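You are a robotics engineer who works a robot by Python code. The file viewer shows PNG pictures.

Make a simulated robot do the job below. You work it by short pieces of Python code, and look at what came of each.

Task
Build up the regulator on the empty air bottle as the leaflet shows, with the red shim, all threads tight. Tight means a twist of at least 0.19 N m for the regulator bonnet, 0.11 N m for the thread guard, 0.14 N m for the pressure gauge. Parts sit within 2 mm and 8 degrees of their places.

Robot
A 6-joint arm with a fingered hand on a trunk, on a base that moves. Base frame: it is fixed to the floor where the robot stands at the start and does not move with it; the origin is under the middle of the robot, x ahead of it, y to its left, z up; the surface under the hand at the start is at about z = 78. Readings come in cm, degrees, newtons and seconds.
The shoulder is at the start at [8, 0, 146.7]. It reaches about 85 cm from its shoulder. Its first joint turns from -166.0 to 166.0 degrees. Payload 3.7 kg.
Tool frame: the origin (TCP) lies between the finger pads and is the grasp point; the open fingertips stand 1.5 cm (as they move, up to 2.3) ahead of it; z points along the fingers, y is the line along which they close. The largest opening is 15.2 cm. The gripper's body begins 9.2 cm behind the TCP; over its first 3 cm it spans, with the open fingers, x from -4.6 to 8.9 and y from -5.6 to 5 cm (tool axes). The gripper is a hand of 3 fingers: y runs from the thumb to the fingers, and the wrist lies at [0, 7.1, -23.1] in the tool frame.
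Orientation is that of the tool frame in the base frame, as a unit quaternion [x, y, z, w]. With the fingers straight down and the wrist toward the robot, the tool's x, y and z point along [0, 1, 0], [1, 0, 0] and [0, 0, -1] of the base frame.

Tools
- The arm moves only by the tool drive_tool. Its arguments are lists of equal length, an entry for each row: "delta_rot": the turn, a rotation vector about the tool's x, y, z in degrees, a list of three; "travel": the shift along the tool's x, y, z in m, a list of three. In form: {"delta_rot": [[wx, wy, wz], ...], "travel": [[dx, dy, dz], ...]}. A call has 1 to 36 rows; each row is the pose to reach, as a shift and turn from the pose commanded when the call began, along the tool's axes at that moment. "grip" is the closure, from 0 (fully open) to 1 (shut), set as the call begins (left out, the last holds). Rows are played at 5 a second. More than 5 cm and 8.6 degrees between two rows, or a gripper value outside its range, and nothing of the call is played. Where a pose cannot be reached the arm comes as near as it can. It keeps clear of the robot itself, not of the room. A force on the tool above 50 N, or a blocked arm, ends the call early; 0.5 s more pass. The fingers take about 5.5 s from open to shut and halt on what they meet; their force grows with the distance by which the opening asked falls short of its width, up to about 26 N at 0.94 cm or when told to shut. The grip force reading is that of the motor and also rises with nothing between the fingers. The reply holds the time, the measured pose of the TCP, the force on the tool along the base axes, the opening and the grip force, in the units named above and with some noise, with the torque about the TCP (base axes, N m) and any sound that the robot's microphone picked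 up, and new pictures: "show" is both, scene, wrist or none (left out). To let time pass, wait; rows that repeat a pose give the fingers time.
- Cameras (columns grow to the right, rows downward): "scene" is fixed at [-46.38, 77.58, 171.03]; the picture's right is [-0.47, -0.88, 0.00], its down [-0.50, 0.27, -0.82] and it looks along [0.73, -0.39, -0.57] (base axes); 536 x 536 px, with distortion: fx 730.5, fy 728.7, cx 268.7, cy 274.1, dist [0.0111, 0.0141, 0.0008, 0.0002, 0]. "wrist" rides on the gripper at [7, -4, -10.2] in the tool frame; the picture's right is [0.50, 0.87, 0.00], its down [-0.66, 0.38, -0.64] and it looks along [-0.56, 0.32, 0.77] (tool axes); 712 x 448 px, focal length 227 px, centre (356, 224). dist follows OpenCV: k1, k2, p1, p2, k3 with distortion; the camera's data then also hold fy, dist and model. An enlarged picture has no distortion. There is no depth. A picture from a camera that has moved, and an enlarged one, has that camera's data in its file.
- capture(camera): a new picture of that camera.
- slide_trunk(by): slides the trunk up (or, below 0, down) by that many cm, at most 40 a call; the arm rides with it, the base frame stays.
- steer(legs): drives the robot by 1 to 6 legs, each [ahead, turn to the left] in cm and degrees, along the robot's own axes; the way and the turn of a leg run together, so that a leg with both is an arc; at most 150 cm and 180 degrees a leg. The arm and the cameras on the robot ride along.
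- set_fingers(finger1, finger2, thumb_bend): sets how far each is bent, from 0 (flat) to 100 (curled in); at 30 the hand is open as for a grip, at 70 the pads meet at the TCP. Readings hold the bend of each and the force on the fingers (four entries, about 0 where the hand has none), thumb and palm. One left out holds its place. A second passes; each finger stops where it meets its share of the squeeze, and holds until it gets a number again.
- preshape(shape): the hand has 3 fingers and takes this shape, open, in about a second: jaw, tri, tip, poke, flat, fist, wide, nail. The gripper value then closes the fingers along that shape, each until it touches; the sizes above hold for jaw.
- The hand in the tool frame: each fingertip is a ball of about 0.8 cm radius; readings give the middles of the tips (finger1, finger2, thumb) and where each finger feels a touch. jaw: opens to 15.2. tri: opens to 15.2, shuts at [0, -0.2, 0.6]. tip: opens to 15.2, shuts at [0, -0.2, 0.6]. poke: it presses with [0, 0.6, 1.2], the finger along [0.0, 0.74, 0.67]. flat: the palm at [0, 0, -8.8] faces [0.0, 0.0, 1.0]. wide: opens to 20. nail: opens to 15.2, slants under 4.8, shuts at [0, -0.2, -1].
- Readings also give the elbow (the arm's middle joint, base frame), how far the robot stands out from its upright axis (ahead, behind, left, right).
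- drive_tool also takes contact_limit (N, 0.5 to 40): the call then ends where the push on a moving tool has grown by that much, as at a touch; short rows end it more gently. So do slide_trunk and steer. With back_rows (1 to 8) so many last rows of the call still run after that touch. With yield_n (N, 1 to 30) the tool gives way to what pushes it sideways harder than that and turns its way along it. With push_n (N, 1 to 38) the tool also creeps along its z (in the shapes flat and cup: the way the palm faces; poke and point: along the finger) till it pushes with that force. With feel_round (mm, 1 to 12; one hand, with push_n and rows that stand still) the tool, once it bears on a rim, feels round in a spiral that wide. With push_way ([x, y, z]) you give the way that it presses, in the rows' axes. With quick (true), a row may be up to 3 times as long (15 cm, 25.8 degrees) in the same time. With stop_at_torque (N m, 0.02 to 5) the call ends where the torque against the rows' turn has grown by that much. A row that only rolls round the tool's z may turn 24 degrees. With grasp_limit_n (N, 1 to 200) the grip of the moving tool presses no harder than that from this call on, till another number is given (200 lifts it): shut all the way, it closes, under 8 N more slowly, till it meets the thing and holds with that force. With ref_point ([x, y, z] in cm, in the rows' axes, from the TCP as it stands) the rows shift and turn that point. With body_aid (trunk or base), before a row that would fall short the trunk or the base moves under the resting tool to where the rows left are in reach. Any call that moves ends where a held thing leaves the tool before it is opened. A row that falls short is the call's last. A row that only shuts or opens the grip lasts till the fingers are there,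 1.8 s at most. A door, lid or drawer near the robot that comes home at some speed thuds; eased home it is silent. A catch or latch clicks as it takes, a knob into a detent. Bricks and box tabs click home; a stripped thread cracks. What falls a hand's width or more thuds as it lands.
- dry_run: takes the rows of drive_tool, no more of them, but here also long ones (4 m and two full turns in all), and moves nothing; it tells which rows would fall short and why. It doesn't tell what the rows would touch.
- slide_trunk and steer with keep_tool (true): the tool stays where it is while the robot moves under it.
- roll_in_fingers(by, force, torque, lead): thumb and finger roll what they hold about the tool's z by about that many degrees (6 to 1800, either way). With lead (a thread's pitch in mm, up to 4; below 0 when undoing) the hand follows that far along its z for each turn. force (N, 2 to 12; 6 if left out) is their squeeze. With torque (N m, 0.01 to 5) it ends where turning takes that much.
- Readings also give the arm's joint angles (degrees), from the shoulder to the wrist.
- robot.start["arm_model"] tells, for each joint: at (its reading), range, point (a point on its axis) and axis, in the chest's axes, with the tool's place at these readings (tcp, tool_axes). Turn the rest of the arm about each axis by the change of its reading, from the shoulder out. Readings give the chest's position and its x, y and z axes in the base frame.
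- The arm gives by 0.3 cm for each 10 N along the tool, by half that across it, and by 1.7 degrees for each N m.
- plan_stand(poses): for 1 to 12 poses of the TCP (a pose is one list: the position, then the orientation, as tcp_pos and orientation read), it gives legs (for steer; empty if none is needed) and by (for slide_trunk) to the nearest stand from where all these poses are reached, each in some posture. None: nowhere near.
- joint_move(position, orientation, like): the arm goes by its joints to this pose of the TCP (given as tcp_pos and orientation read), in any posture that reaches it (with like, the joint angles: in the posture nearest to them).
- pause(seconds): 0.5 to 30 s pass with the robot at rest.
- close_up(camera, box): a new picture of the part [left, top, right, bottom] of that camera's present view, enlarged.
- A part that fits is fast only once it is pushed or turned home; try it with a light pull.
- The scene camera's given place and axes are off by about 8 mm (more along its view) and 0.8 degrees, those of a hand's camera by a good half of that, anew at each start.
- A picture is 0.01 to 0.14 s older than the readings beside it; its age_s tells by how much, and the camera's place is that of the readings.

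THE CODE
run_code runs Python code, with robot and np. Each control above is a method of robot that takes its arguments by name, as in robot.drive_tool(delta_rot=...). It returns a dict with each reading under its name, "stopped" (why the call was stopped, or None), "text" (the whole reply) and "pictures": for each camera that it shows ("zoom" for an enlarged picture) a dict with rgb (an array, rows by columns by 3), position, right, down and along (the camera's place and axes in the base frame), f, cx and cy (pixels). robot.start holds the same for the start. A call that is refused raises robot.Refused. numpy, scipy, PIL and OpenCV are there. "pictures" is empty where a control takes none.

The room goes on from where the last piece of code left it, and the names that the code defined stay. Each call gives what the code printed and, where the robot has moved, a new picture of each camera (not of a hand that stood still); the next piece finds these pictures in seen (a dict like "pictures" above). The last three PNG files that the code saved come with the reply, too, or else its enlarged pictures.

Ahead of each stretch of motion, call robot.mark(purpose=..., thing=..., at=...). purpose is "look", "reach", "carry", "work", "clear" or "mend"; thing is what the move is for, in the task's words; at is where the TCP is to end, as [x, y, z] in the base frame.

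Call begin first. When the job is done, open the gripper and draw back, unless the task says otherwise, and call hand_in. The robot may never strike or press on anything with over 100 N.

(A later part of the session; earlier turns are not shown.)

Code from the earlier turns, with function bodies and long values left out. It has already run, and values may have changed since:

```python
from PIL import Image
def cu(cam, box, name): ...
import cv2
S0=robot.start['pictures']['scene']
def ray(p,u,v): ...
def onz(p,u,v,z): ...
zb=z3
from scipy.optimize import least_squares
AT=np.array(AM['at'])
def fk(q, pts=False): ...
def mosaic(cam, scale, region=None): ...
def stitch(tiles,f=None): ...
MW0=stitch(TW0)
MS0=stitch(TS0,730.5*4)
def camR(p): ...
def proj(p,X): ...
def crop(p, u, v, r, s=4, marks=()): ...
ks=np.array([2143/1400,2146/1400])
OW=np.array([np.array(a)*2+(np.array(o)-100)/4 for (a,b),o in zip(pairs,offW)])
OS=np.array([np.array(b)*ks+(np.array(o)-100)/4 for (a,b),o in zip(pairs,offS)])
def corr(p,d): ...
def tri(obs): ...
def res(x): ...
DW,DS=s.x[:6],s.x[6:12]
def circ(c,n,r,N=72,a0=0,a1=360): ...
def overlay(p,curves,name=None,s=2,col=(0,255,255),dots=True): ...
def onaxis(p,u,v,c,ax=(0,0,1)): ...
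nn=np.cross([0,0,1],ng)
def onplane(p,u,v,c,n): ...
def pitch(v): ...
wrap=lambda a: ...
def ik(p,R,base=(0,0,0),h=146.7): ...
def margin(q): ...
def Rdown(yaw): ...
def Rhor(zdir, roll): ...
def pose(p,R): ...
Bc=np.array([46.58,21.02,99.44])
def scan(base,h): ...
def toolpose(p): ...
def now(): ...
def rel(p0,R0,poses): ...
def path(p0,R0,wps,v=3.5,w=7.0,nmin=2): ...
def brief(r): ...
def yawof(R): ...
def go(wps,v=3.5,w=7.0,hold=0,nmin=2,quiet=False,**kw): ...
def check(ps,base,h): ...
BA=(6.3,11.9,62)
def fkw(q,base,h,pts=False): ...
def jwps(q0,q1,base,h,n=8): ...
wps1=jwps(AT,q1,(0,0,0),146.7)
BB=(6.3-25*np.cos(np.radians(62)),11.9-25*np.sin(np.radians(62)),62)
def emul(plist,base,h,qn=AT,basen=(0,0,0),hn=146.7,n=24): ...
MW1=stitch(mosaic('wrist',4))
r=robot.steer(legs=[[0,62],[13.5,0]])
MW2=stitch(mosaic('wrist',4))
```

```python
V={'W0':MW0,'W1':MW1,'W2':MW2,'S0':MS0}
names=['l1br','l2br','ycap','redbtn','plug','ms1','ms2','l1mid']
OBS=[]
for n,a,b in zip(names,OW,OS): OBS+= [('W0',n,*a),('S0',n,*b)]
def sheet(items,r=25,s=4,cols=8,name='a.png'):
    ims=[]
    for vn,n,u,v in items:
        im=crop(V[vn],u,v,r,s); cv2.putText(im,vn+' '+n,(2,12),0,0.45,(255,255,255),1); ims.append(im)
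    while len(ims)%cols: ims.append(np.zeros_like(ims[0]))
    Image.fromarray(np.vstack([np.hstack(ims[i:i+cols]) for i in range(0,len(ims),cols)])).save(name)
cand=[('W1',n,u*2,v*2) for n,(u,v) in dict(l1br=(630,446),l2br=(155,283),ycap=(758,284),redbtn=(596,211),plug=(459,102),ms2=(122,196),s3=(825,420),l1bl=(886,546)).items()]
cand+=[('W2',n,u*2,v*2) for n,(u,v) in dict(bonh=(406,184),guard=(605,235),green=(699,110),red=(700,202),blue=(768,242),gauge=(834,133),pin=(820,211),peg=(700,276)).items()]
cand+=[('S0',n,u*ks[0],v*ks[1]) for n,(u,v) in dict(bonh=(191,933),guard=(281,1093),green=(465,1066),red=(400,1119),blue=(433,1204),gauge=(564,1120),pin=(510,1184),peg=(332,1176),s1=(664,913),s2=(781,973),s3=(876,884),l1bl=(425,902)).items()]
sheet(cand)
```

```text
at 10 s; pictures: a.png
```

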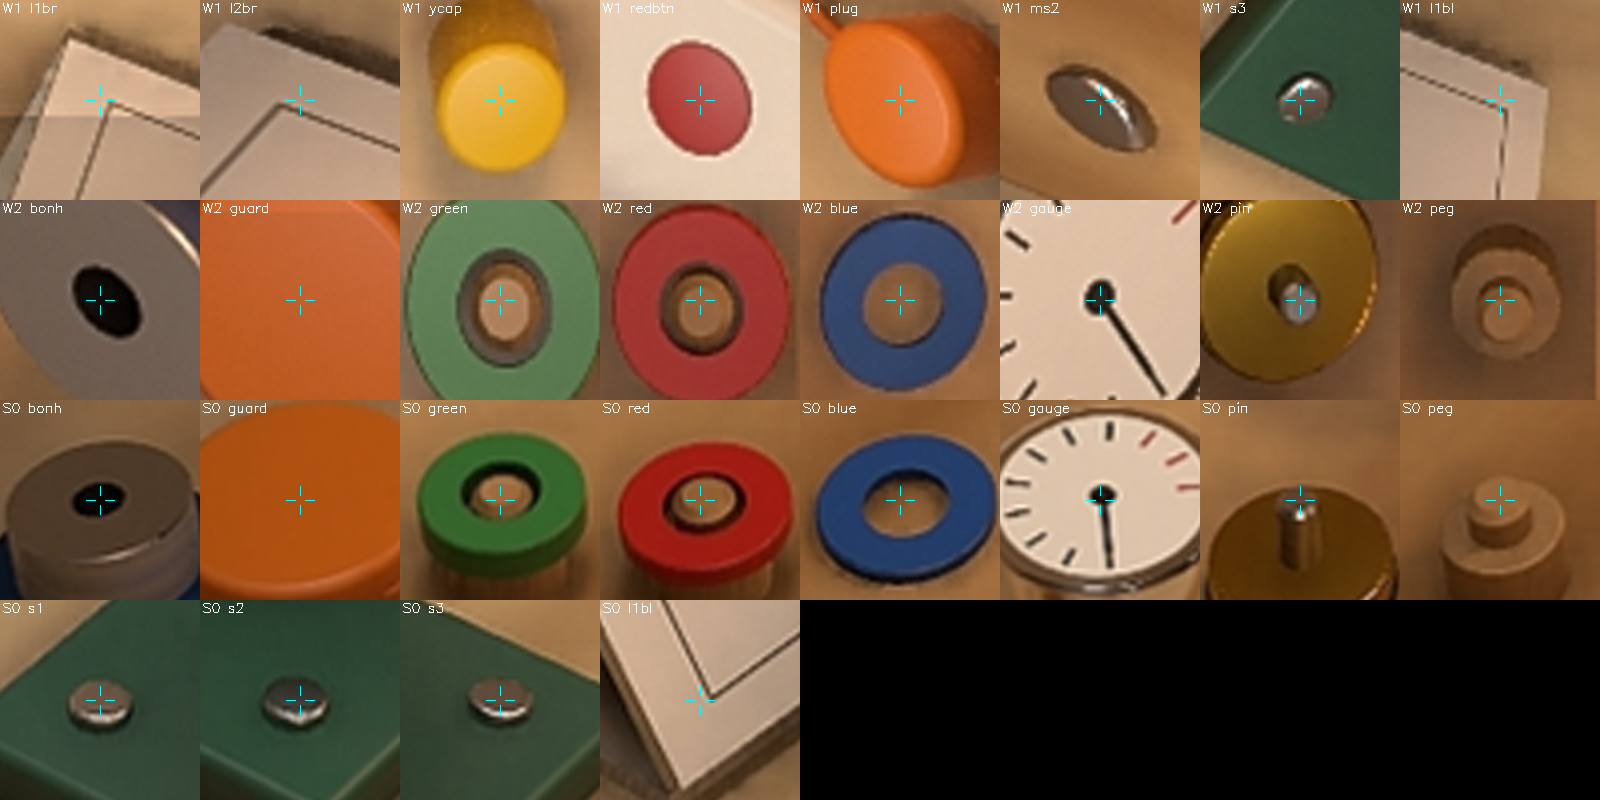

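```python
def addobs(items,abspos,s=4,r=25,cols=8):
    for i,(it,a) in enumerate(zip(items,abspos)):
        if a is None: continue
        cx=(i%cols)*2*r*s+r*s; cy=(i//cols)*2*r*s+r*s
        OBS.append((it[0],it[1],it[2]+(a[0]-cx)/s,it[3]+(a[1]-cy)/s))
addobs(cand,[(110,102),(280,104),(502,108),(700,98),(888,102),(1101,109),(1305,101),(1507,110),
 (107,301),None,(504,308),(701,308),(903,304),(1100,298),(1301,303),(1507,313),
 (99,499),None,(501,492),(705,506),(906,503),(1103,496),(1300,501),(1499,499),
 (100,700),(295,696),(500,695),(712,697)])
PID={}  # view -> pose id
def pid(vn): return PID.get(vn,vn.split('_')[0])
DP={}
def bundle(verbose=True,sp=0.03,sr=0.04):
    global DW,DS,PTS,DP
    ns=sorted({o[1] for o in OBS}); ns=[n for n in ns if len({pid(o[0]) for o in OBS if o[1]==n})>1]
    ob=[o for o in OBS if o[1] in ns]; ids=sorted({pid(o[0]) for o in ob if o[0][0]=='W'})
    X0=np.array([tri([(corr(V[o[0]],DW if o[0][0]=='W' else DS),o[2],o[3]) for o in ob if o[1]==n]) for n in ns])
    vs=sorted({o[0] for o in ob}); grp={v:([ns.index(o[1]) for o in ob if o[0]==v],np.array([o[2:4] for o in ob if o[0]==v])) for v in vs}
    def res(x):
        dw,ds=x[:6],x[6:12]; dp=x[12:12+6*len(ids)].reshape(-1,6); X=x[12+6*len(ids):].reshape(-1,3); r=[]
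        for v in vs:
            d=dw+dp[ids.index(pid(v))] if v[0]=='W' else ds
            r.append((proj(corr(V[v],d),X[grp[v][0]])-grp[v][1]).ravel()/0.5)
        r+=[dw/[.3,.3,.3,.35,.35,.35],ds/[.5,.5,.9,.6,.6,.6],(dp/[sp,sp,sp,sr,sr,sr]).ravel()]
        return np.concatenate(r)
    s=least_squares(res,np.r_[DW,DS,np.zeros(6*len(ids)),X0.ravel()],loss='soft_l1',f_scale=2)
    DW,DS=s.x[:6],s.x[6:12]; DP=dict(zip(ids,s.x[12:12+6*len(ids)].reshape(-1,6))); PTS=dict(zip(ns,s.x[12+6*len(ids):].reshape(-1,3)))
    sd=np.sqrt(np.diag(np.linalg.inv(s.jac.T@s.jac)))
    print('cost',s.cost,'\nDW',DW,'+-',sd[:6],'\nDS',DS,'+-',sd[6:12])
    if verbose:
        for k_,v in DP.items(): print(k_,v)
        for n in ns: print(n,PTS[n],[(o[0],*(proj(C(o[0]),PTS[n])[0]-o[2:4]).round(1).tolist()) for o in ob if o[1]==n])
def C(vn):
    return corr(V[vn],DW+DP.get(pid(vn),0) if vn[0]=='W' else DS)
bundle()
```

```text
cost 732.9246900184231 
DW [ 0.232  0.191 -0.069 -0.255 -0.585  0.023] +- [0.055 0.188 0.221 0.066 0.108 0.09 ] 
DS [-0.436  0.602  0.285 -0.075  0.68  -0.408] +- [0.305 0.288 0.365 0.08  0.124 0.088]
W0 [ 0.    -0.005  0.004  0.023  0.005 -0.016]
W1 [-0.004  0.012 -0.009 -0.028 -0.021  0.01 ]
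W2 [ 0.006 -0.005  0.004  0.002  0.01   0.006]
blue [30.712 54.032 78.944] [('W2', 0.1, -0.1), ('S0', -0.1, -0.0)]
bonh [57.568 60.965 82.898] [('W2', 0.1, -0.1), ('S0', -0.2, -0.1)]
gauge [30.837 45.072 81.889] [('W2', -0.1, 0.1), ('S0', 0.2, -0.0)]
green [39.911 48.109 79.979] [('W2', -0.1, 0.1), ('S0', 0.1, 0.0)]
l1bl [57.495 43.927 79.119] [('W1', -0.2, 0.5), ('S0', 0.2, 0.3)]
l1br [74.054  7.205 79.123] [('W0', 0.0, -0.3), ('S0', 0.4, -0.0), ('W1', -0.4, 0.2)]
l1mid [73.826 18.156 86.818] [('W0', 0.1, 0.1), ('S0', 0.1, 0.2)]
l2br [ 95.774 -33.879  79.229] [('W0', -0.4, -0.1), ('S0', -0.3, 0.0), ('W1', -0.1, 0.1)]
ms1 [ 69.463 -46.245  79.564] [('W0', 0.0, 0.1), ('S0', -0.0, 0.1)]
ms2 [ 88.457 -37.416  79.613] [('W0', -0.0, 0.0), ('S0', -0.2, -0.1), ('W1', 0.0, -0.1)]
peg [34.906 58.998 79.919] [('W2', -0.2, 0.2), ('S0', 0.2, 0.0)]
pin [28.545 49.835 80.745] [('W2', 0.2, -0.2), ('S0', -0.3, 0.0)]
plug [ 61.106 -24.362  79.408] [('W0', 0.4, -0.1), ('S0', 0.9, -0.2), ('W1', 0.2, 0.1)]
red [37.409 53.565 79.818] [('W2', 0.1, -0.0), ('S0', -0.1, -0.0)]
redbtn [ 57.37  -13.356  82.386] [('W0', 0.1, -0.1), ('S0', 0.2, -0.2), ('W1', 0.1, -0.0)]
s3 [48.645 10.303 74.628] [('W1', 0.3, -180.0), ('S0', -1.7, -0.7)]
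ycap [51.025 -0.037 79.659] [('W0', -0.3, 0.3), ('S0', -0.2, 0.6), ('W1', -0.1, 0.5)]
at 10 s; pictures: none, as the robot has not moved
```

```python
OBS[:]=[(o[0],'s4',o[2],o[3]) if (o[0],o[1])==('W1','s3') else o for o in OBS]
bundle()
BA=(6.4,12.15,62.55)
check([((37.4,53.55,z),Rdown(y)) for z,y in ((100,170),(90,162),(84,158),(80.2,158))],BA,146.6)
check([((37.4,53.55,z),Rdown(y)) for z,y in ((100,170),(90,162),(84,158),(80.2,158))],BA,143)
check([((46.6,21,z),Rdown(y)) for z,y in ((108,158),(106,158),(102,158))],BA,143)
```

```text
cost 10.311077083590224 
DW [ 0.244  0.178 -0.056 -0.26  -0.612  0.018] +- [0.054 0.186 0.22  0.065 0.107 0.089] 
DS [-0.391  0.587  0.062 -0.095  0.66  -0.442] +- [0.301 0.287 0.358 0.08  0.122 0.087]
W0 [ 0.001 -0.003  0.002  0.02   0.012 -0.025]
W1 [-0.004  0.009 -0.006 -0.025 -0.03   0.021]
W2 [ 0.005 -0.004  0.004  0.002  0.011  0.004]
blue [30.696 54.057 78.828] [('W2', 0.1, -0.1), ('S0', -0.1, -0.0)]
bonh [57.635 61.018 82.761] [('W2', 0.1, -0.1), ('S0', -0.1, -0.1)]
gauge [30.822 45.076 81.787] [('W2', -0.1, 0.1), ('S0', 0.2, -0.0)]
green [39.918 48.121 79.864] [('W2', -0.1, 0.1), ('S0', 0.2, 0.0)]
l1bl [57.518 43.959 79.033] [('W1', -0.1, 0.2), ('S0', 0.1, 0.1)]
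l1br [74.08   7.199 79.07 ] [('W0', 0.1, -0.3), ('S0', 0.3, -0.1), ('W1', -0.4, 0.0)]
l1mid [73.855 18.164 86.768] [('W0', 0.1, 0.0), ('S0', 0.1, 0.2)]
l2br [ 95.827 -33.93   79.181] [('W0', -0.3, -0.1), ('S0', -0.1, 0.0), ('W1', -0.1, 0.1)]
ms1 [ 69.478 -46.307  79.535] [('W0', 0.0, 0.2), ('S0', -0.0, 0.2)]
ms2 [ 88.487 -37.459  79.578] [('W0', -0.0, -0.0), ('S0', -0.1, -0.1), ('W1', 0.0, -0.0)]
peg [34.9   59.036 79.8  ] [('W2', -0.2, 0.1), ('S0', 0.2, 0.0)]
pin [28.525 49.85  80.638] [('W2', 0.3, -0.2), ('S0', -0.4, 0.0)]
plug [ 61.104 -24.377  79.392] [('W0', 0.4, -0.2), ('S0', 0.5, -0.3), ('W1', 0.2, -0.0)]
red [37.41  53.591 79.701] [('W2', 0.0, -0.0), ('S0', -0.1, -0.0)]
redbtn [ 57.369 -13.37   82.367] [('W0', 0.1, -0.1), ('S0', -0.1, -0.3), ('W1', 0.1, -0.2)]
ycap [51.024 -0.049 79.626] [('W0', -0.3, 0.4), ('S0', -0.6, 0.4), ('W1', 0.0, 0.2)]
[ 37.4  53.6 100. ] (array([   2.,   21.,    0.,   92.,  -37.,  -96., -120.]), np.float64(19.2))
[37.4 53.6 90. ] (array([  2.,  21.,   0.,  70., -39., -83., -99.]), np.float64(31.5))
[37.4 53.6 84. ] (array([  2.,  26.,   0.,  48., -42., -73., -85.]), np.float64(41.6))
[37.4 53.6 80.2] (array([  2.,  36.,   0.,  20., -47., -60., -71.]), np.float64(17.7))
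[ 37.4  53.6 100. ] (array([   2.,   23.,    0.,   97.,  -38., -101., -124.]), np.float64(13.7))
[37.4 53.6 90. ] (array([   2.,   21.,    0.,   78.,  -39.,  -90., -105.]), np.float64(25.3))
[37.4 53.6 84. ] (array([  2.,  23.,   0.,  61., -40., -81., -92.]), np.float64(33.9))
[37.4 53.6 80.2] (array([  2.,  26.,   0.,  47., -42., -73., -85.]), np.float64(42.0))
[ 46.6  21.  108. ] (array([  54.,   16.,    0.,  130.,  -20., -109., -163.]), np.float64(5.7))
[ 46.6  21.  106. ] (array([  54.,   13.,    0.,  128.,  -20., -105., -161.]), np.float64(9.9))
[ 46.6  21.  102. ] (array([  54.,    9.,    0.,  124.,  -19.,  -97., -158.]), np.float64(13.9))
at 10 s; pictures: none, as the robot has not moved
```

```python
def box_for(cam,X,scale=6,nom=None):
    if cam=='wrist':
        p=corr(nom or robot.capture(camera='wrist')['pictures']['wrist'],DW); Wd,Ht=712,448
    else: p=corr(S0,DS); Wd,Ht=536,536
    u,v=proj(p,X)[0]; bw,bh=Wd/scale,Ht/scale
    l=float(np.clip(u-bw/2,0,Wd-bw)); t=float(np.clip(v-bh/2,0,Ht-bh)); return [l,t,l+bw,t+bh]
def look(vn,X,scale=6):
    cam='wrist' if vn[0]=='W' else 'scene'
    V[vn]=robot.close_up(camera=cam,box=box_for(cam,np.array(X,float),scale))['pictures']['zoom']; return C(vn)
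def ball(p,c,r): return circ(c,np.array(c)-p['position'],r,40)
pt,Rt=now(); tipsw=np.array(r['fingertips'])@Rt.T+pt
a=look('S2_hand',pt+[0,0,2],6); overlay(a,[ball(a,t,0.8) for t in tipsw],'a.png')
a=look('W2_hand',pt+[0,0,-.6],3); overlay(a,[ball(a,t,0.8) for t in tipsw],'b.png')
a=look('S2_red',PTS['red'],20); overlay(a,[circ(PTS['red'],[0,0,1],0.9),circ(PTS['red'],[0,0,1],0.44),circ(PTS['red']-[0,0,.35],[0,0,1],0.9),circ(PTS['red']-[0,0,1.1],[0,0,1],0.65)],'c.png')
```

```text
at 10 s; pictures: a.png, b.png, c.png
```

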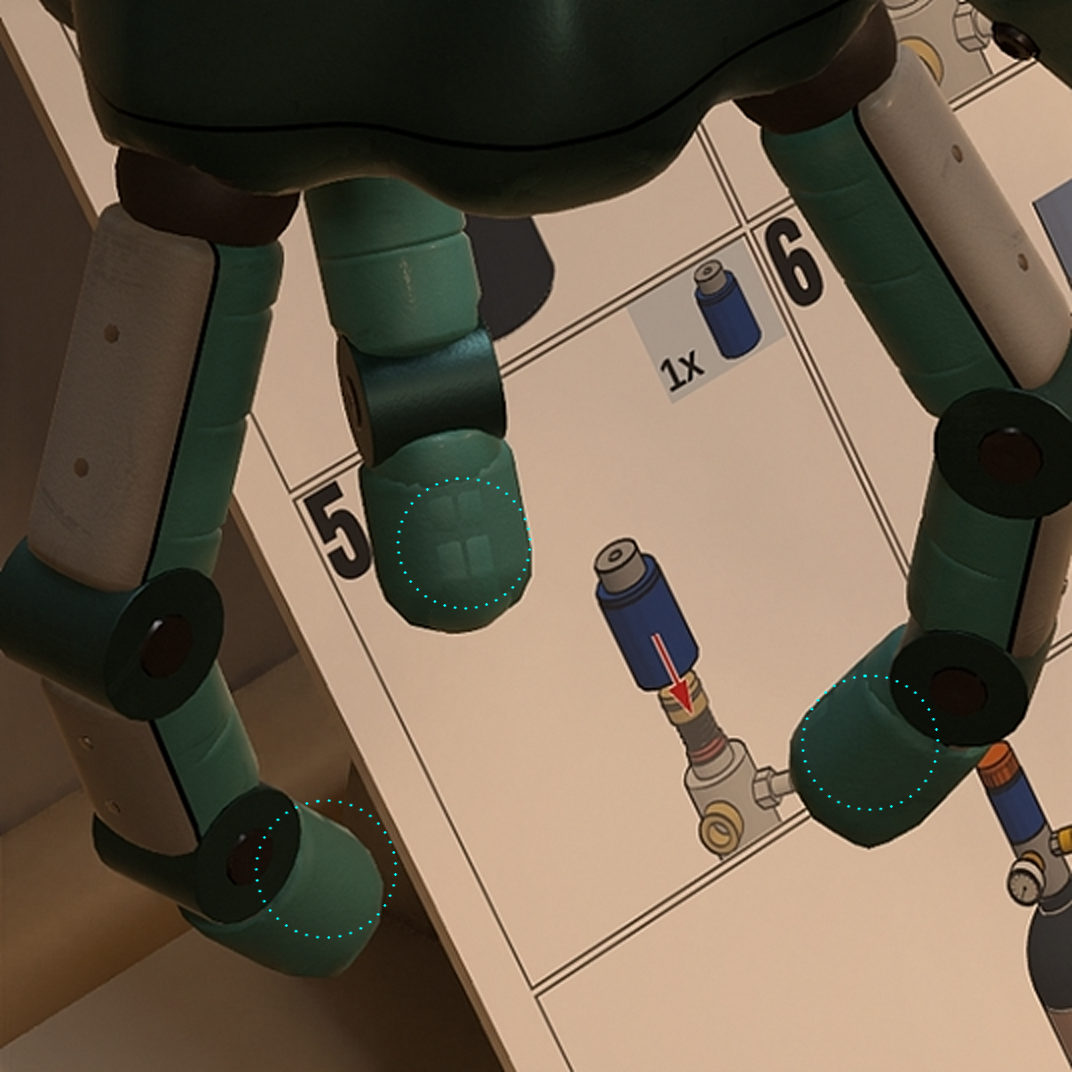

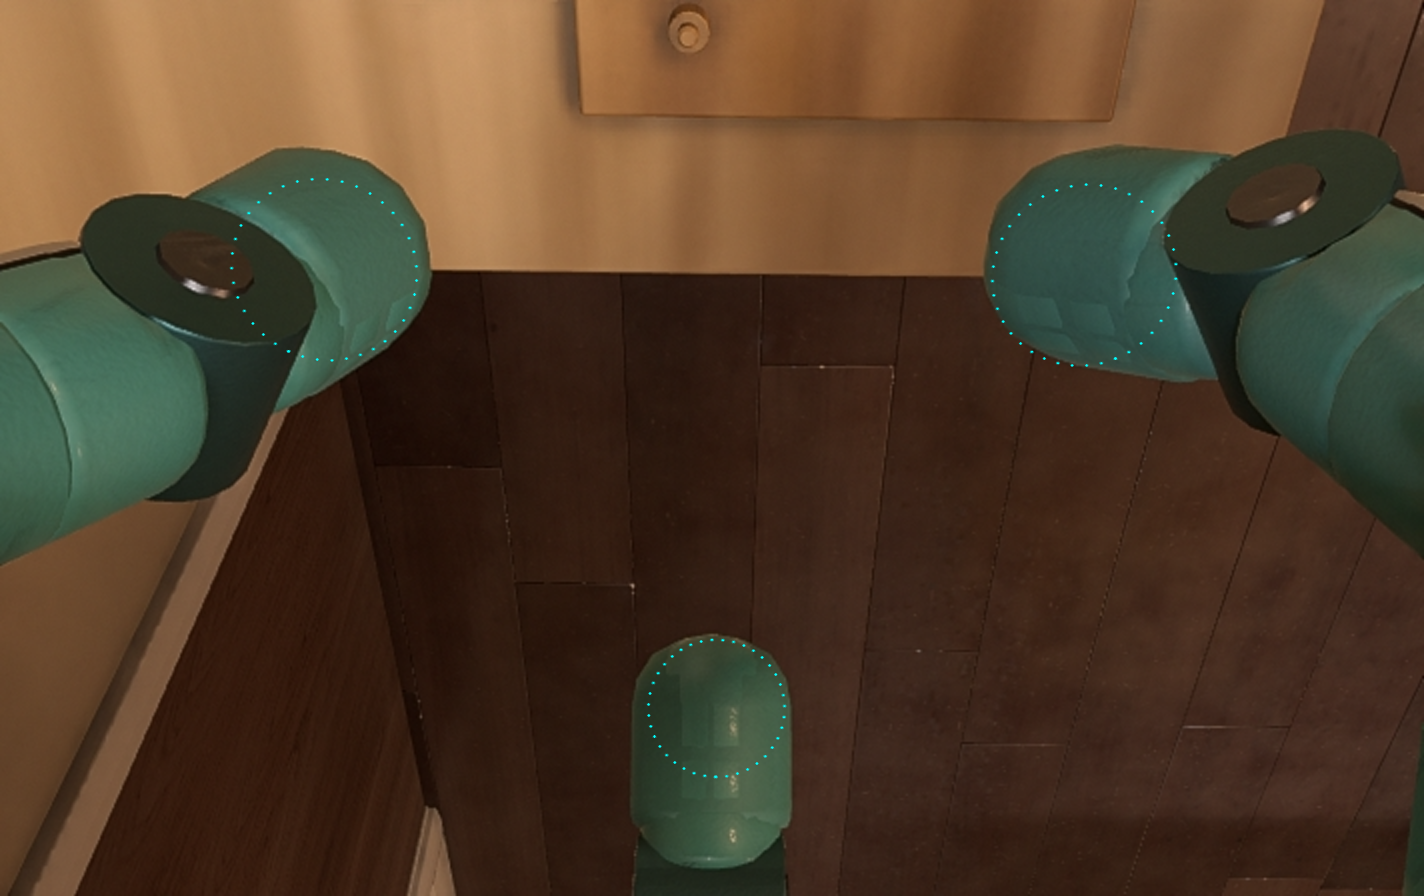

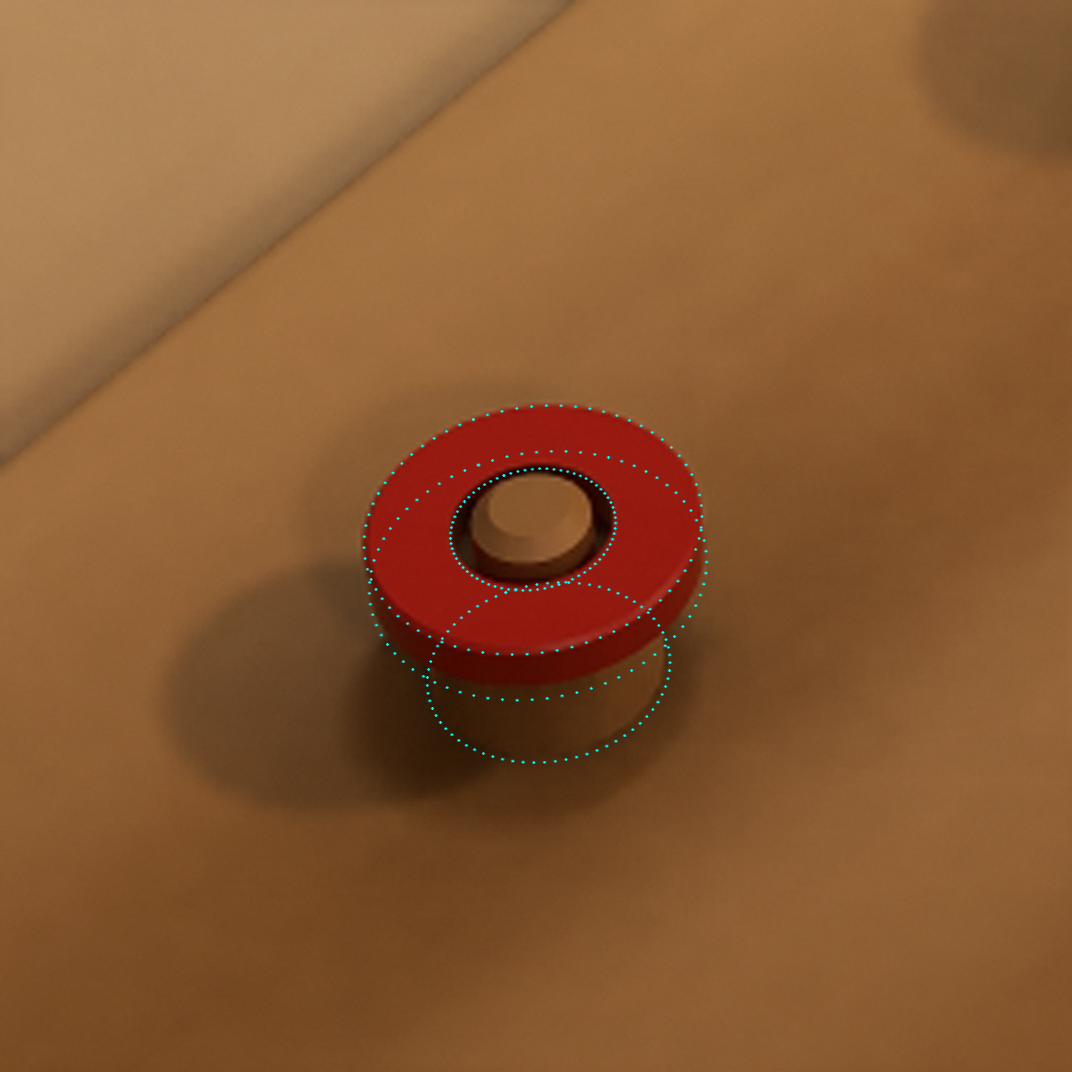

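```python
robot.mark(purpose='reach',thing='red shim',at=[37.4,53.6,80.2])
r=robot.slide_trunk(by=-3); brief(r)
r=go([((37.41,53.59,83.5),Rdown(155))],grip=0.79)
V['W3']=stitch(mosaic('wrist',4,[0,0,712,336]))
Image.fromarray(V['W3']['rgb']).resize((1424,672)).save('a.png')
cand=[('W3',n,*proj(C('W3'),PTS[n])[0]) for n in ('bonh','green','red','blue','gauge','pin','peg','l1bl')]
print(cand)
sheet(cand,r=50,s=4,cols=4,name='b.png')
```

```text
{'stopped': None, 't': 11.0, 'tcp_pos': [36.75, 52.28, 107.43], 'force': [0.6, -0.6, 0.5], 'ft_torque': [0.0, 0.0, 0.03], 'width': 6.05, 'grip_force': 0.0, 'joint angles': [2.8, 26.0, 0.0, 108.8, -38.0, -109.9, -137.3]}
t: 13.1
tcp_pos: [37.45, 53.42, 83.4]
orientation: [-0.538, 0.843, -0.002, -0.001]
force: [0.3, 0.0, -0.2]
ft_torque: [0.0, 0.02, -0.01]
width: 3.14
grip_force: 0.1
shape: tip
bend: [62.0, 62.0, 62.0]
finger forces: [0.0, 0.0, 0.0, 0.0, 0.1, 0.1]
fingertips: [[2.1, 1.22, 0.62], [-2.07, 1.14, 0.57], [-0.02, -2.46, 0.7]]
joint angles: [1.9, 25.3, 0.0, 55.2, -40.8, -80.0, -87.4]
elbow: [18.37, 34.47, 114.27]
joints allow a turn about the tool's z of: [40.0, -70.0]
trunk travel left (down, up): [-79.6, 4.4]
robot x, y, heading: [6.58, 11.96, 62.7]
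stands out: [57.3, 26.8, 30.4, 30.4]
chest position: [6.22, 11.99, 143.6]
chest axes: [[0.4609, 0.8875, -0.0002], [-0.8875, 0.4609, 0.0], [0.0001, 0.0002, 1.0]]
now [37.386 53.571 83.409] err [-0.024 -0.019 -0.091] rot err [-0.289 -0.019  0.095]
[('W3', 'bonh', np.float64(333.01872038882516), np.float64(1068.38134762228)), ('W3', 'green', np.float64(1263.048673581618), np.float64(358.4452121528941)), ('W3', 'red', np.float64(1418.1341287653713), np.float64(726.8066464373757)), ('W3', 'blue', np.float64(1770.3616935299497), np.float64(752.5090232020149)), ('W3', 'gauge', np.float64(2131.402907286938), np.float64(135.9039905846979)), ('W3', 'pin', np.float64(2046.0472621407598), np.float64(578.7490163604897)), ('W3', 'peg', np.float64(1515.2056608331795), np.float64(962.483575867568)), ('W3', 'l1bl', np.float64(-461.8141426198167), np.float64(-283.4991873404706))]
at 13 s; pictures: scene, wrist, a.png, b.png
```

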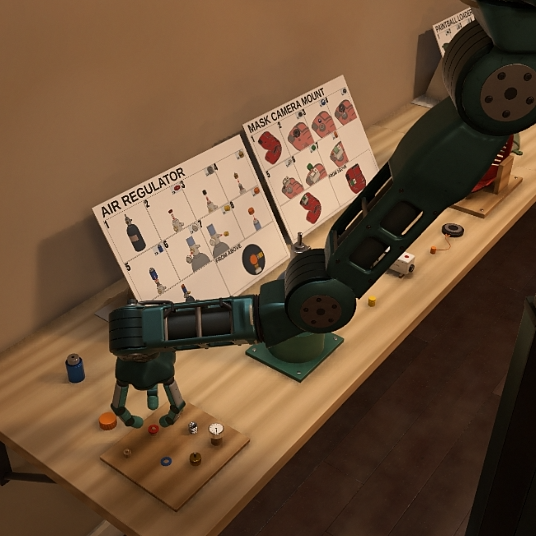

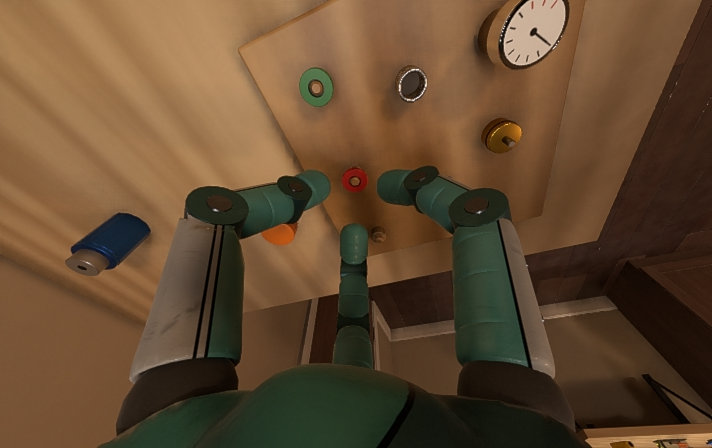

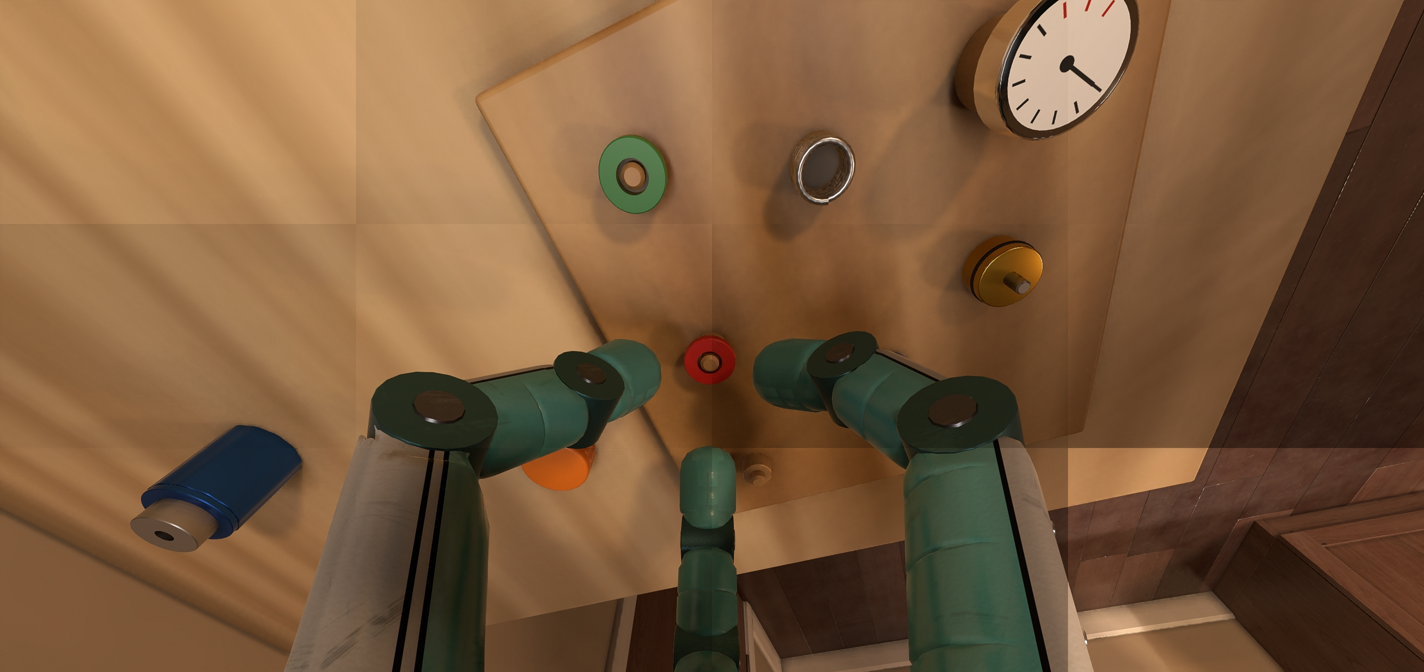

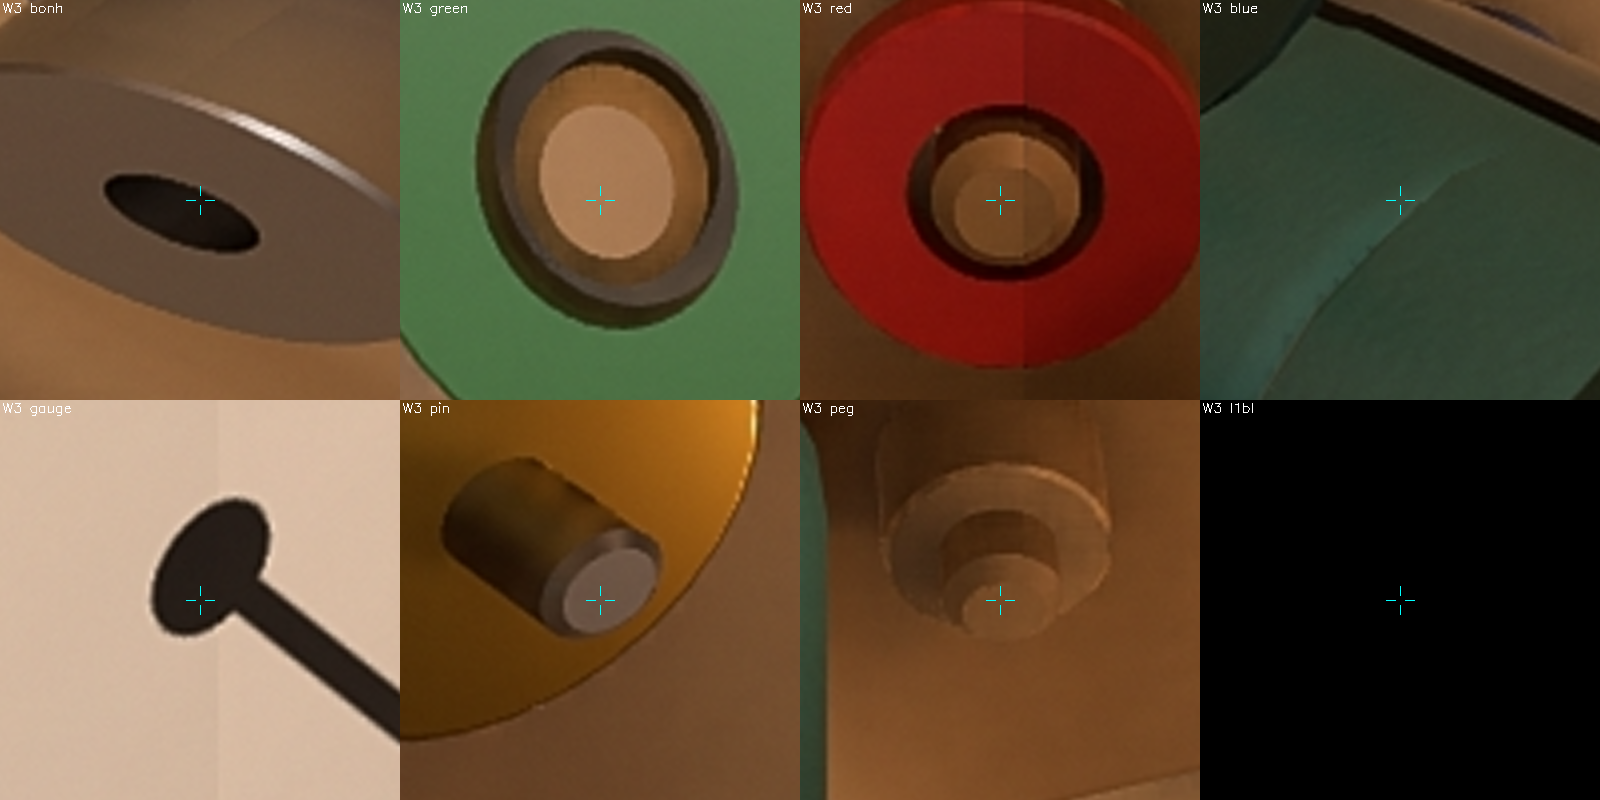

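```python
addobs(cand,[(182,213),(607,180),(1005,193),None,(211,567),(609,591),(1005,612),None],r=50,cols=4)
bundle()
def sub(p,X,r,s=1):
    u,v=proj(p,X)[0]; l=int(u-r); t=int(v-r)
    M=np.array([[s,0,-s*l+0.5*s-0.5],[0,s,-s*t+0.5*s-0.5]])
    q=dict(p); q['rgb']=cv2.warpAffine(p['rgb'],M,(int(2*r*s),int(2*r*s)),flags=cv2.INTER_CUBIC); q['cx']=(p['cx']-l)*s; q['cy']=(p['cy']-t)*s; q['f']=p['f']*s; return q
def panel(p,X,half,curves=(),size=500):
    r=half*p['f']/((np.array(X)-p['position'])@p['along']); q=sub(p,X,r,size/(2*r)+1e-9)
    return overlay(q,curves,s=1)[:size,:size]
def grid(ims,cols,name):
    ims=list(ims)
    while len(ims)%cols: ims.append(np.zeros_like(ims[0]))
    Image.fromarray(np.vstack([np.hstack(ims[i:i+cols]) for i in range(0,len(ims),cols)])).save(name)
UP=np.array([0,0,1.])
def rings(c,spec,ax=UP,N=48): return [circ(np.array(c)+np.array(ax)*dz,ax,r,N) for dz,r in spec]
spr=tri([(C('W3'),825*2,169*2),(C('W2'),764.5*2,139*2),(corr(zb,DS),314,180)]); print(spr)
mods=dict(spring=(spr,[(0,.74),(-1.3,.74)]),pin=(PTS['pin'],[(0,.16),(-.8,.96),(-2.0,.96)]),gauge=(PTS['gauge'],[(0,1.25),(-1.1,1.25),(-1.8,.95),(-3.2,.95)]),bon=(PTS['bonh'],[(0,1.1),(-.9,1.1),(-.9,1.6),(-4.7,1.65)]))
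ims=[]
for n,(c,sp) in mods.items():
    a=look('S3_'+n,c-UP,12); ims.append(panel(a,c-UP*(1 if n!='bon' else 2.3),2.6 if n!='bon' else 3.6,rings(c,sp),400))
for n,(c,sp) in mods.items(): ims.append(panel(C('W3'),c-UP*(1 if n!='bon' else 2.3),2.6 if n!='bon' else 4,rings(c,sp),400))
grid(ims,4,'a.png')
pt,Rt=now(); tipsw=np.array(r['fingertips'])@Rt.T+pt
a=look('S3_hand',pt+[0,0,-1],8); overlay(a,[ball(a,t,0.8) for t in tipsw],'b.png')
```

```text
cost 17.783790217747573 
DW [ 0.213  0.201 -0.033 -0.198 -0.559  0.024] +- [0.039 0.183 0.219 0.057 0.071 0.064] 
DS [-0.309  0.512  0.172 -0.123  0.635 -0.41 ] +- [0.186 0.278 0.21  0.074 0.074 0.061]
W0 [-0.001 -0.008  0.006  0.018  0.005 -0.027]
W1 [-0.004  0.013 -0.008 -0.046 -0.039  0.044]
W2 [ 0.007 -0.009 -0.003  0.005  0.028 -0.02 ]
W3 [-0.     0.006  0.005  0.015 -0.002  0.007]
blue [30.708 54.018 78.868] [('W2', 0.0, -0.0), ('S0', -0.1, -0.0)]
bonh [57.572 60.982 82.85 ] [('W2', 0.2, 0.2), ('S0', -0.1, -0.1), ('W3', -0.1, -0.1)]
gauge [30.851 45.038 81.792] [('W2', -0.4, -0.5), ('S0', 0.2, 0.1), ('W3', 0.1, 0.1)]
green [39.907 48.081 79.894] [('W2', 0.5, -0.2), ('S0', 0.6, 0.3), ('W3', -0.2, 0.2)]
l1bl [57.509 43.929 79.058] [('W1', -0.1, 0.3), ('S0', 0.1, 0.2)]
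l1br [74.065  7.201 79.063] [('W0', -0.0, -0.3), ('S0', 0.3, -0.1), ('W1', -0.4, 0.2)]
l1mid [73.833 18.155 86.776] [('W0', 0.0, 0.0), ('S0', 0.1, 0.1)]
l2br [ 95.833 -33.919  79.119] [('W0', -0.3, -0.1), ('S0', -0.2, -0.0), ('W1', -0.1, 0.1)]
ms1 [ 69.492 -46.294  79.464] [('W0', 0.0, 0.2), ('S0', -0.0, 0.2)]
ms2 [ 88.508 -37.458  79.507] [('W0', 0.0, 0.0), ('S0', -0.1, -0.1), ('W1', 0.0, -0.1)]
peg [34.896 59.012 79.902] [('W2', -0.3, 1.1), ('S0', -0.2, -0.6), ('W3', 0.2, -0.5)]
pin [28.548 49.824 80.668] [('W2', -0.1, -0.1), ('S0', -0.6, 0.1), ('W3', 0.1, -0.1)]
plug [ 61.112 -24.373  79.347] [('W0', 0.4, -0.1), ('S0', 0.6, -0.3), ('W1', 0.2, -0.0)]
red [37.408 53.551 79.738] [('W2', 0.2, -0.1), ('S0', 0.1, 0.1), ('W3', -0.1, 0.1)]
redbtn [ 57.369 -13.36   82.345] [('W0', 0.1, -0.1), ('S0', -0.1, -0.4), ('W1', 0.1, -0.3)]
ycap [51.02  -0.045 79.626] [('W0', -0.3, 0.3), ('S0', -0.5, 0.3), ('W1', -0.0, 0.2)]
[34.863 47.52  79.989]
at 13 s; pictures: a.png, b.png
```

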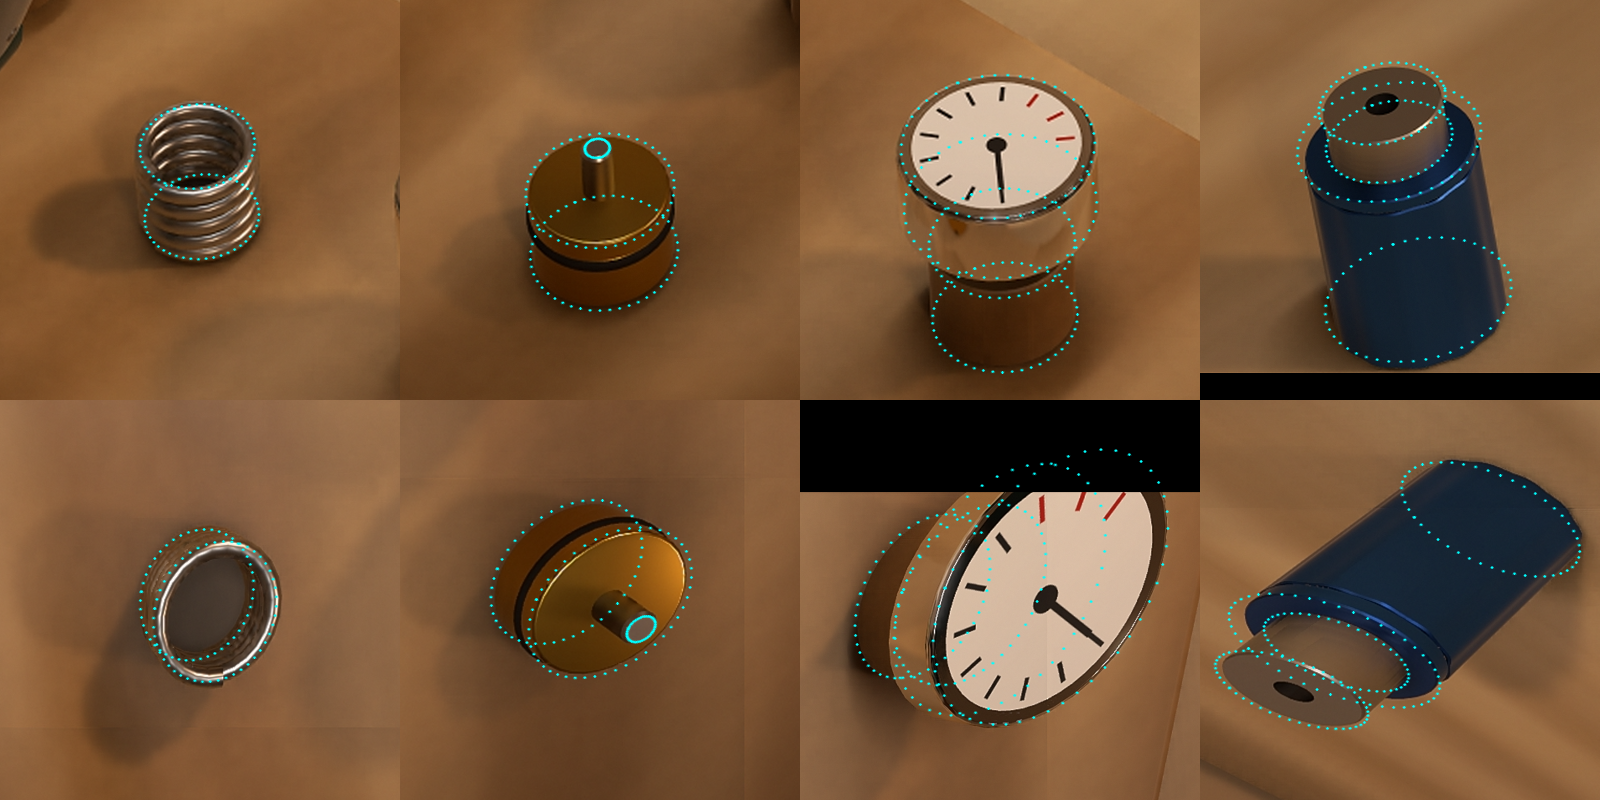

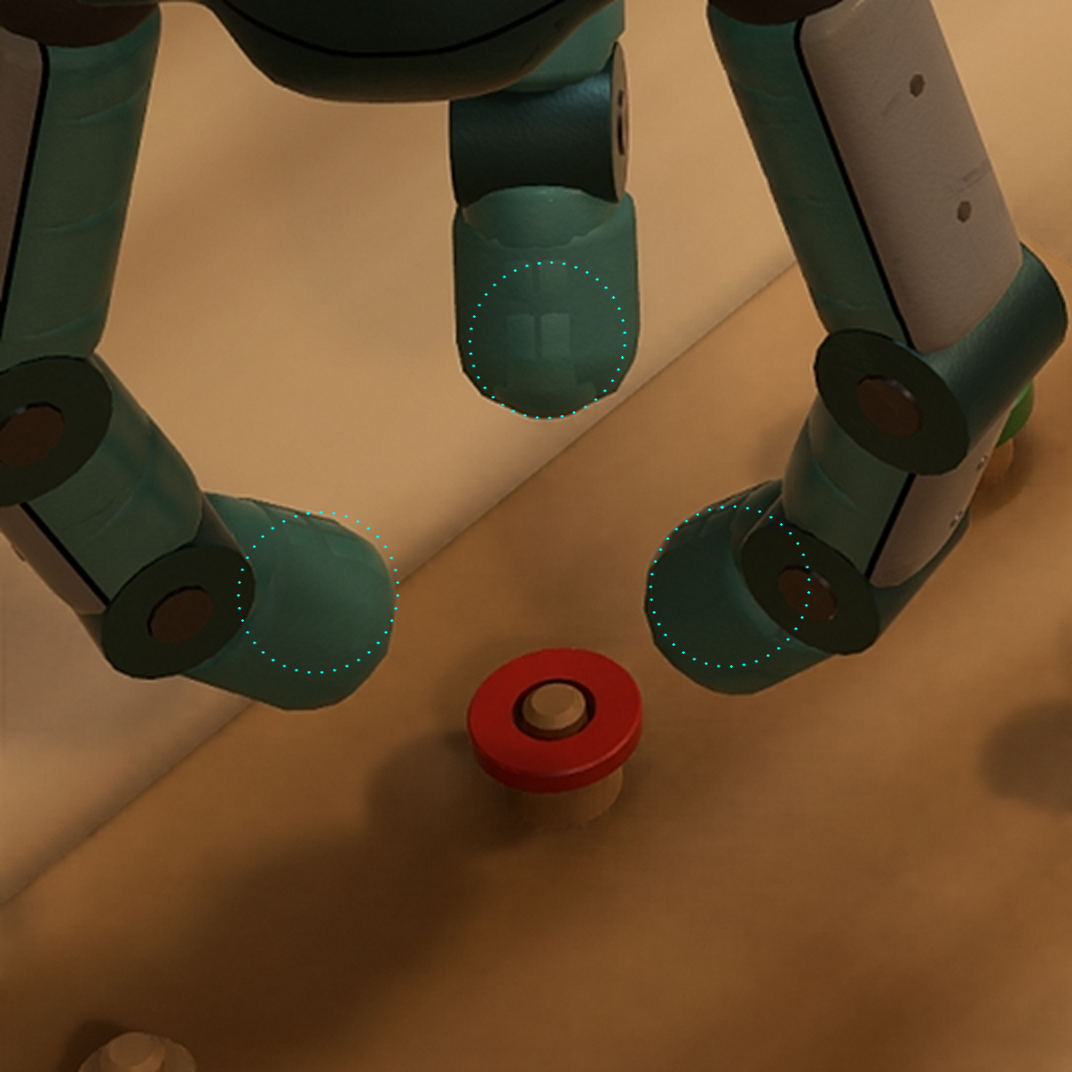

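```python
def shift(d,**kw):
    p0,R0=now(); return go([(p0+np.array(d,float),R0)],**kw)
def to(p,**kw):
    p0,R0=now(); return go([(np.array(p,float),R0)],**kw)
r=go([((37.41,53.55,80.25),Rdown(155))],v=1.2,contact_limit=4,quiet=True)
pt,Rt=now(); tipsw=np.array(r['fingertips'])@Rt.T+pt
a=look('S4_hand',PTS['red'],10); overlay(a,[ball(a,t,0.8) for t in tipsw],'a.png',s=1.5)
a=look('W4_hand',PTS['red'],6); overlay(a,[ball(a,t,0.8) for t in tipsw]+rings(PTS['red'],[(0,.9),(0,.44)]),'b.png',s=1.5)
print(Rt.T@(PTS['red']-pt))
```

```text
{'stopped': "stopped in row 5: the force on the tool changed by as much as was asked; the commanded pose now lies on the row's line, as far along as the tool got", 't': 15.3, 'tcp_pos': [37.47, 53.48, 80.47], 'force': [0.2, 0.0, 0.7], 'ft_torque': [0.03, 0.0, -0.02], 'width': 3.18, 'grip_force': 0.1, 'joint angles': [2.2, 28.0, 0.0, 43.5, -41.8, -72.7, -81.4]}
now [37.392 53.426 80.536] err [-0.018 -0.124  0.286] rot err [0.31  0.153 0.194]
[-0.118  0.033  0.798]
at 15 s; pictures: scene, wrist, a.png, b.png
```

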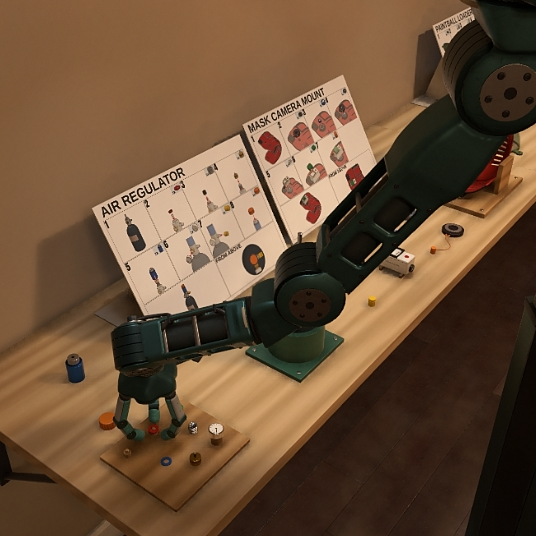

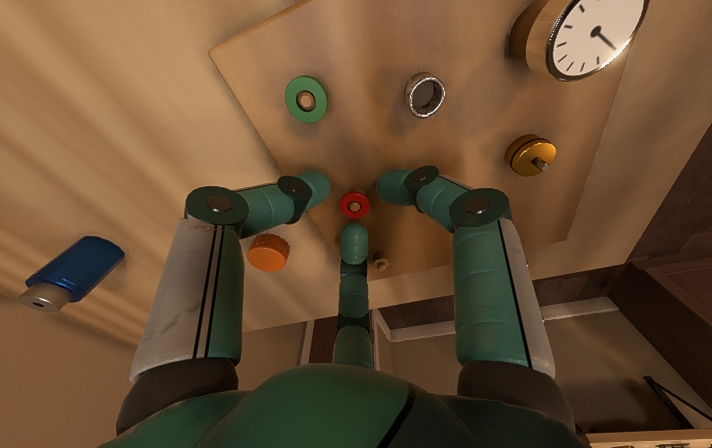

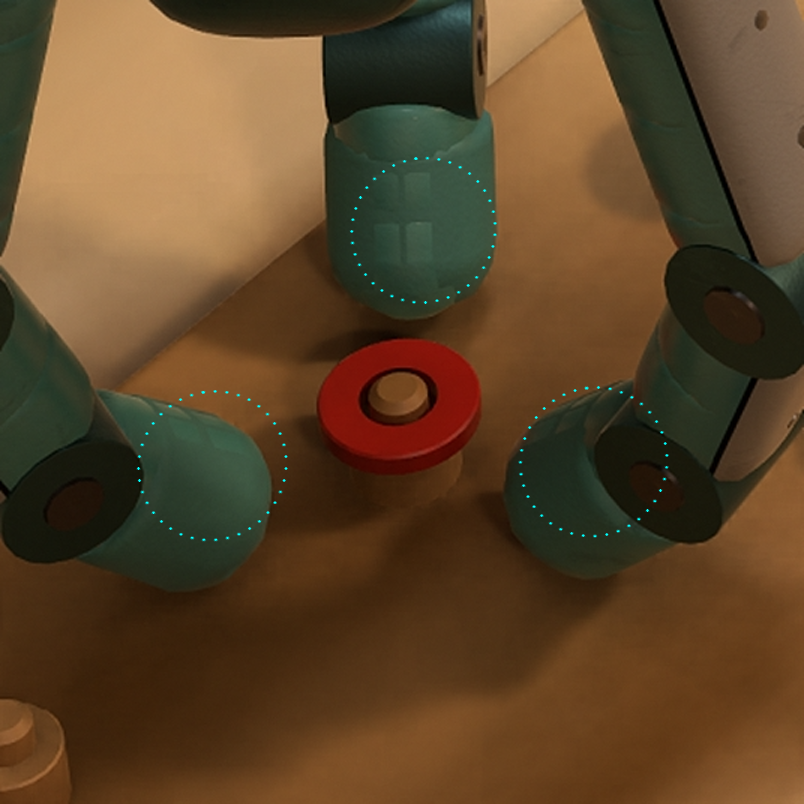

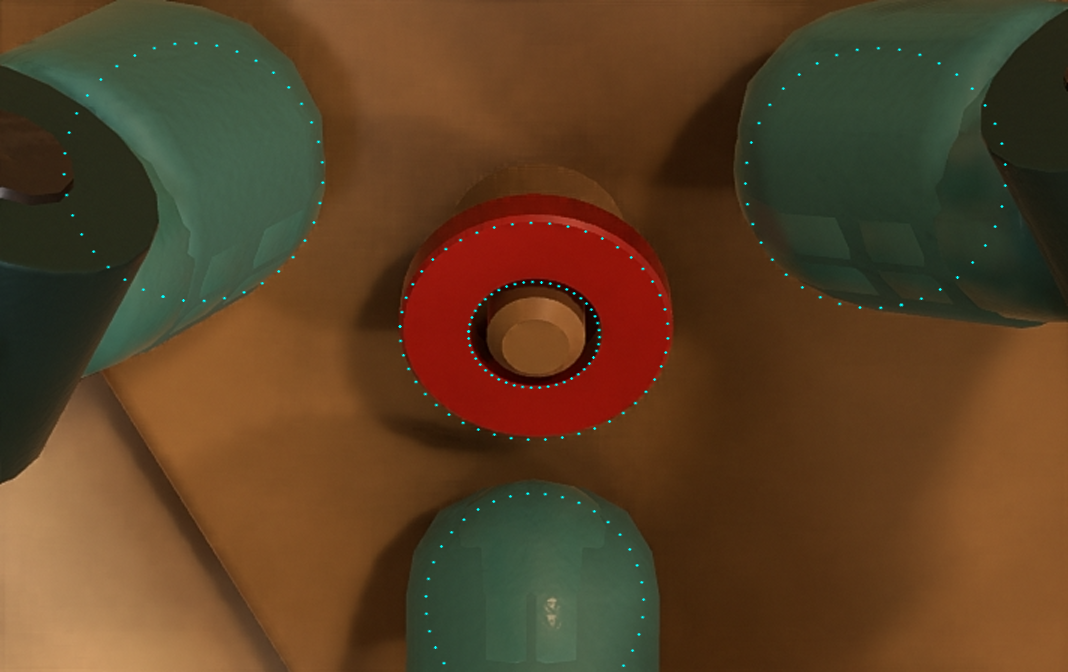

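```python
print(r['text'])
print(now()); print(toolpose(V['W4_hand'])[0], toolpose(seen['wrist'])[0])
V['W4']=stitch(mosaic('wrist',4,[0,0,712,336]))
cand=[('W4',n,*proj(C('W4'),PTS[n])[0]) for n in ('bonh','green','red','gauge','pin','peg')]
sheet(cand,r=50,s=4,cols=3,name='b.png')
pt,Rt=now(); tipsw=np.array(r['fingertips'])@Rt.T+pt
a=look('S4_hand',PTS['red'],10); overlay(a,[ball(a,t,0.8) for t in tipsw]+rings(PTS['red'],[(0,.9),(0,.44)]),'a.png',s=1.5)
```

```text
t: 15.3
tcp_pos: [37.47, 53.48, 80.47]
orientation: [-0.539, 0.842, 0.003, 0.001]
force: [0.2, 0.0, 0.7]
ft_torque: [0.03, 0.0, -0.02]
width: 3.18
grip_force: 0.1
shape: tip
bend: [62.0, 62.0, 62.0]
finger forces: [0.7, 0.0, 0.0, 0.1, 0.0, 0.0]
fingertips: [[2.1, 1.22, 0.62], [-2.07, 1.14, 0.57], [-0.02, -2.46, 0.7]]
touch: [[2.19, 0.84, 1.6], -, -]
joint angles: [2.2, 28.0, 0.0, 43.5, -41.8, -72.7, -81.4]
elbow: [19.15, 35.57, 115.19]
joints allow a turn about the tool's z of: [20.0, -70.0]
trunk travel left (down, up): [-79.7, 4.3]
robot x, y, heading: [6.58, 11.96, 62.7]
stands out: [57.3, 26.8, 30.4, 30.4]
chest position: [6.2, 11.96, 143.6]
chest axes: [[0.4609, 0.8875, 0.0001], [-0.8875, 0.4609, 0.0], [0.0, -0.0001, 1.0]]
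stopped in row 5: the force on the tool changed by as much as was asked; the commanded pose now lies on the row's line, as far along as the tool got
(array([37.392, 53.426, 80.536]), array([[-0.42 , -0.908, -0.003],
       [-0.908,  0.42 ,  0.005],
       [-0.004,  0.005, -1.   ]]))
[37.392 53.426 80.536] [37.392 53.426 80.536]
at 15 s; pictures: b.png, a.png
```

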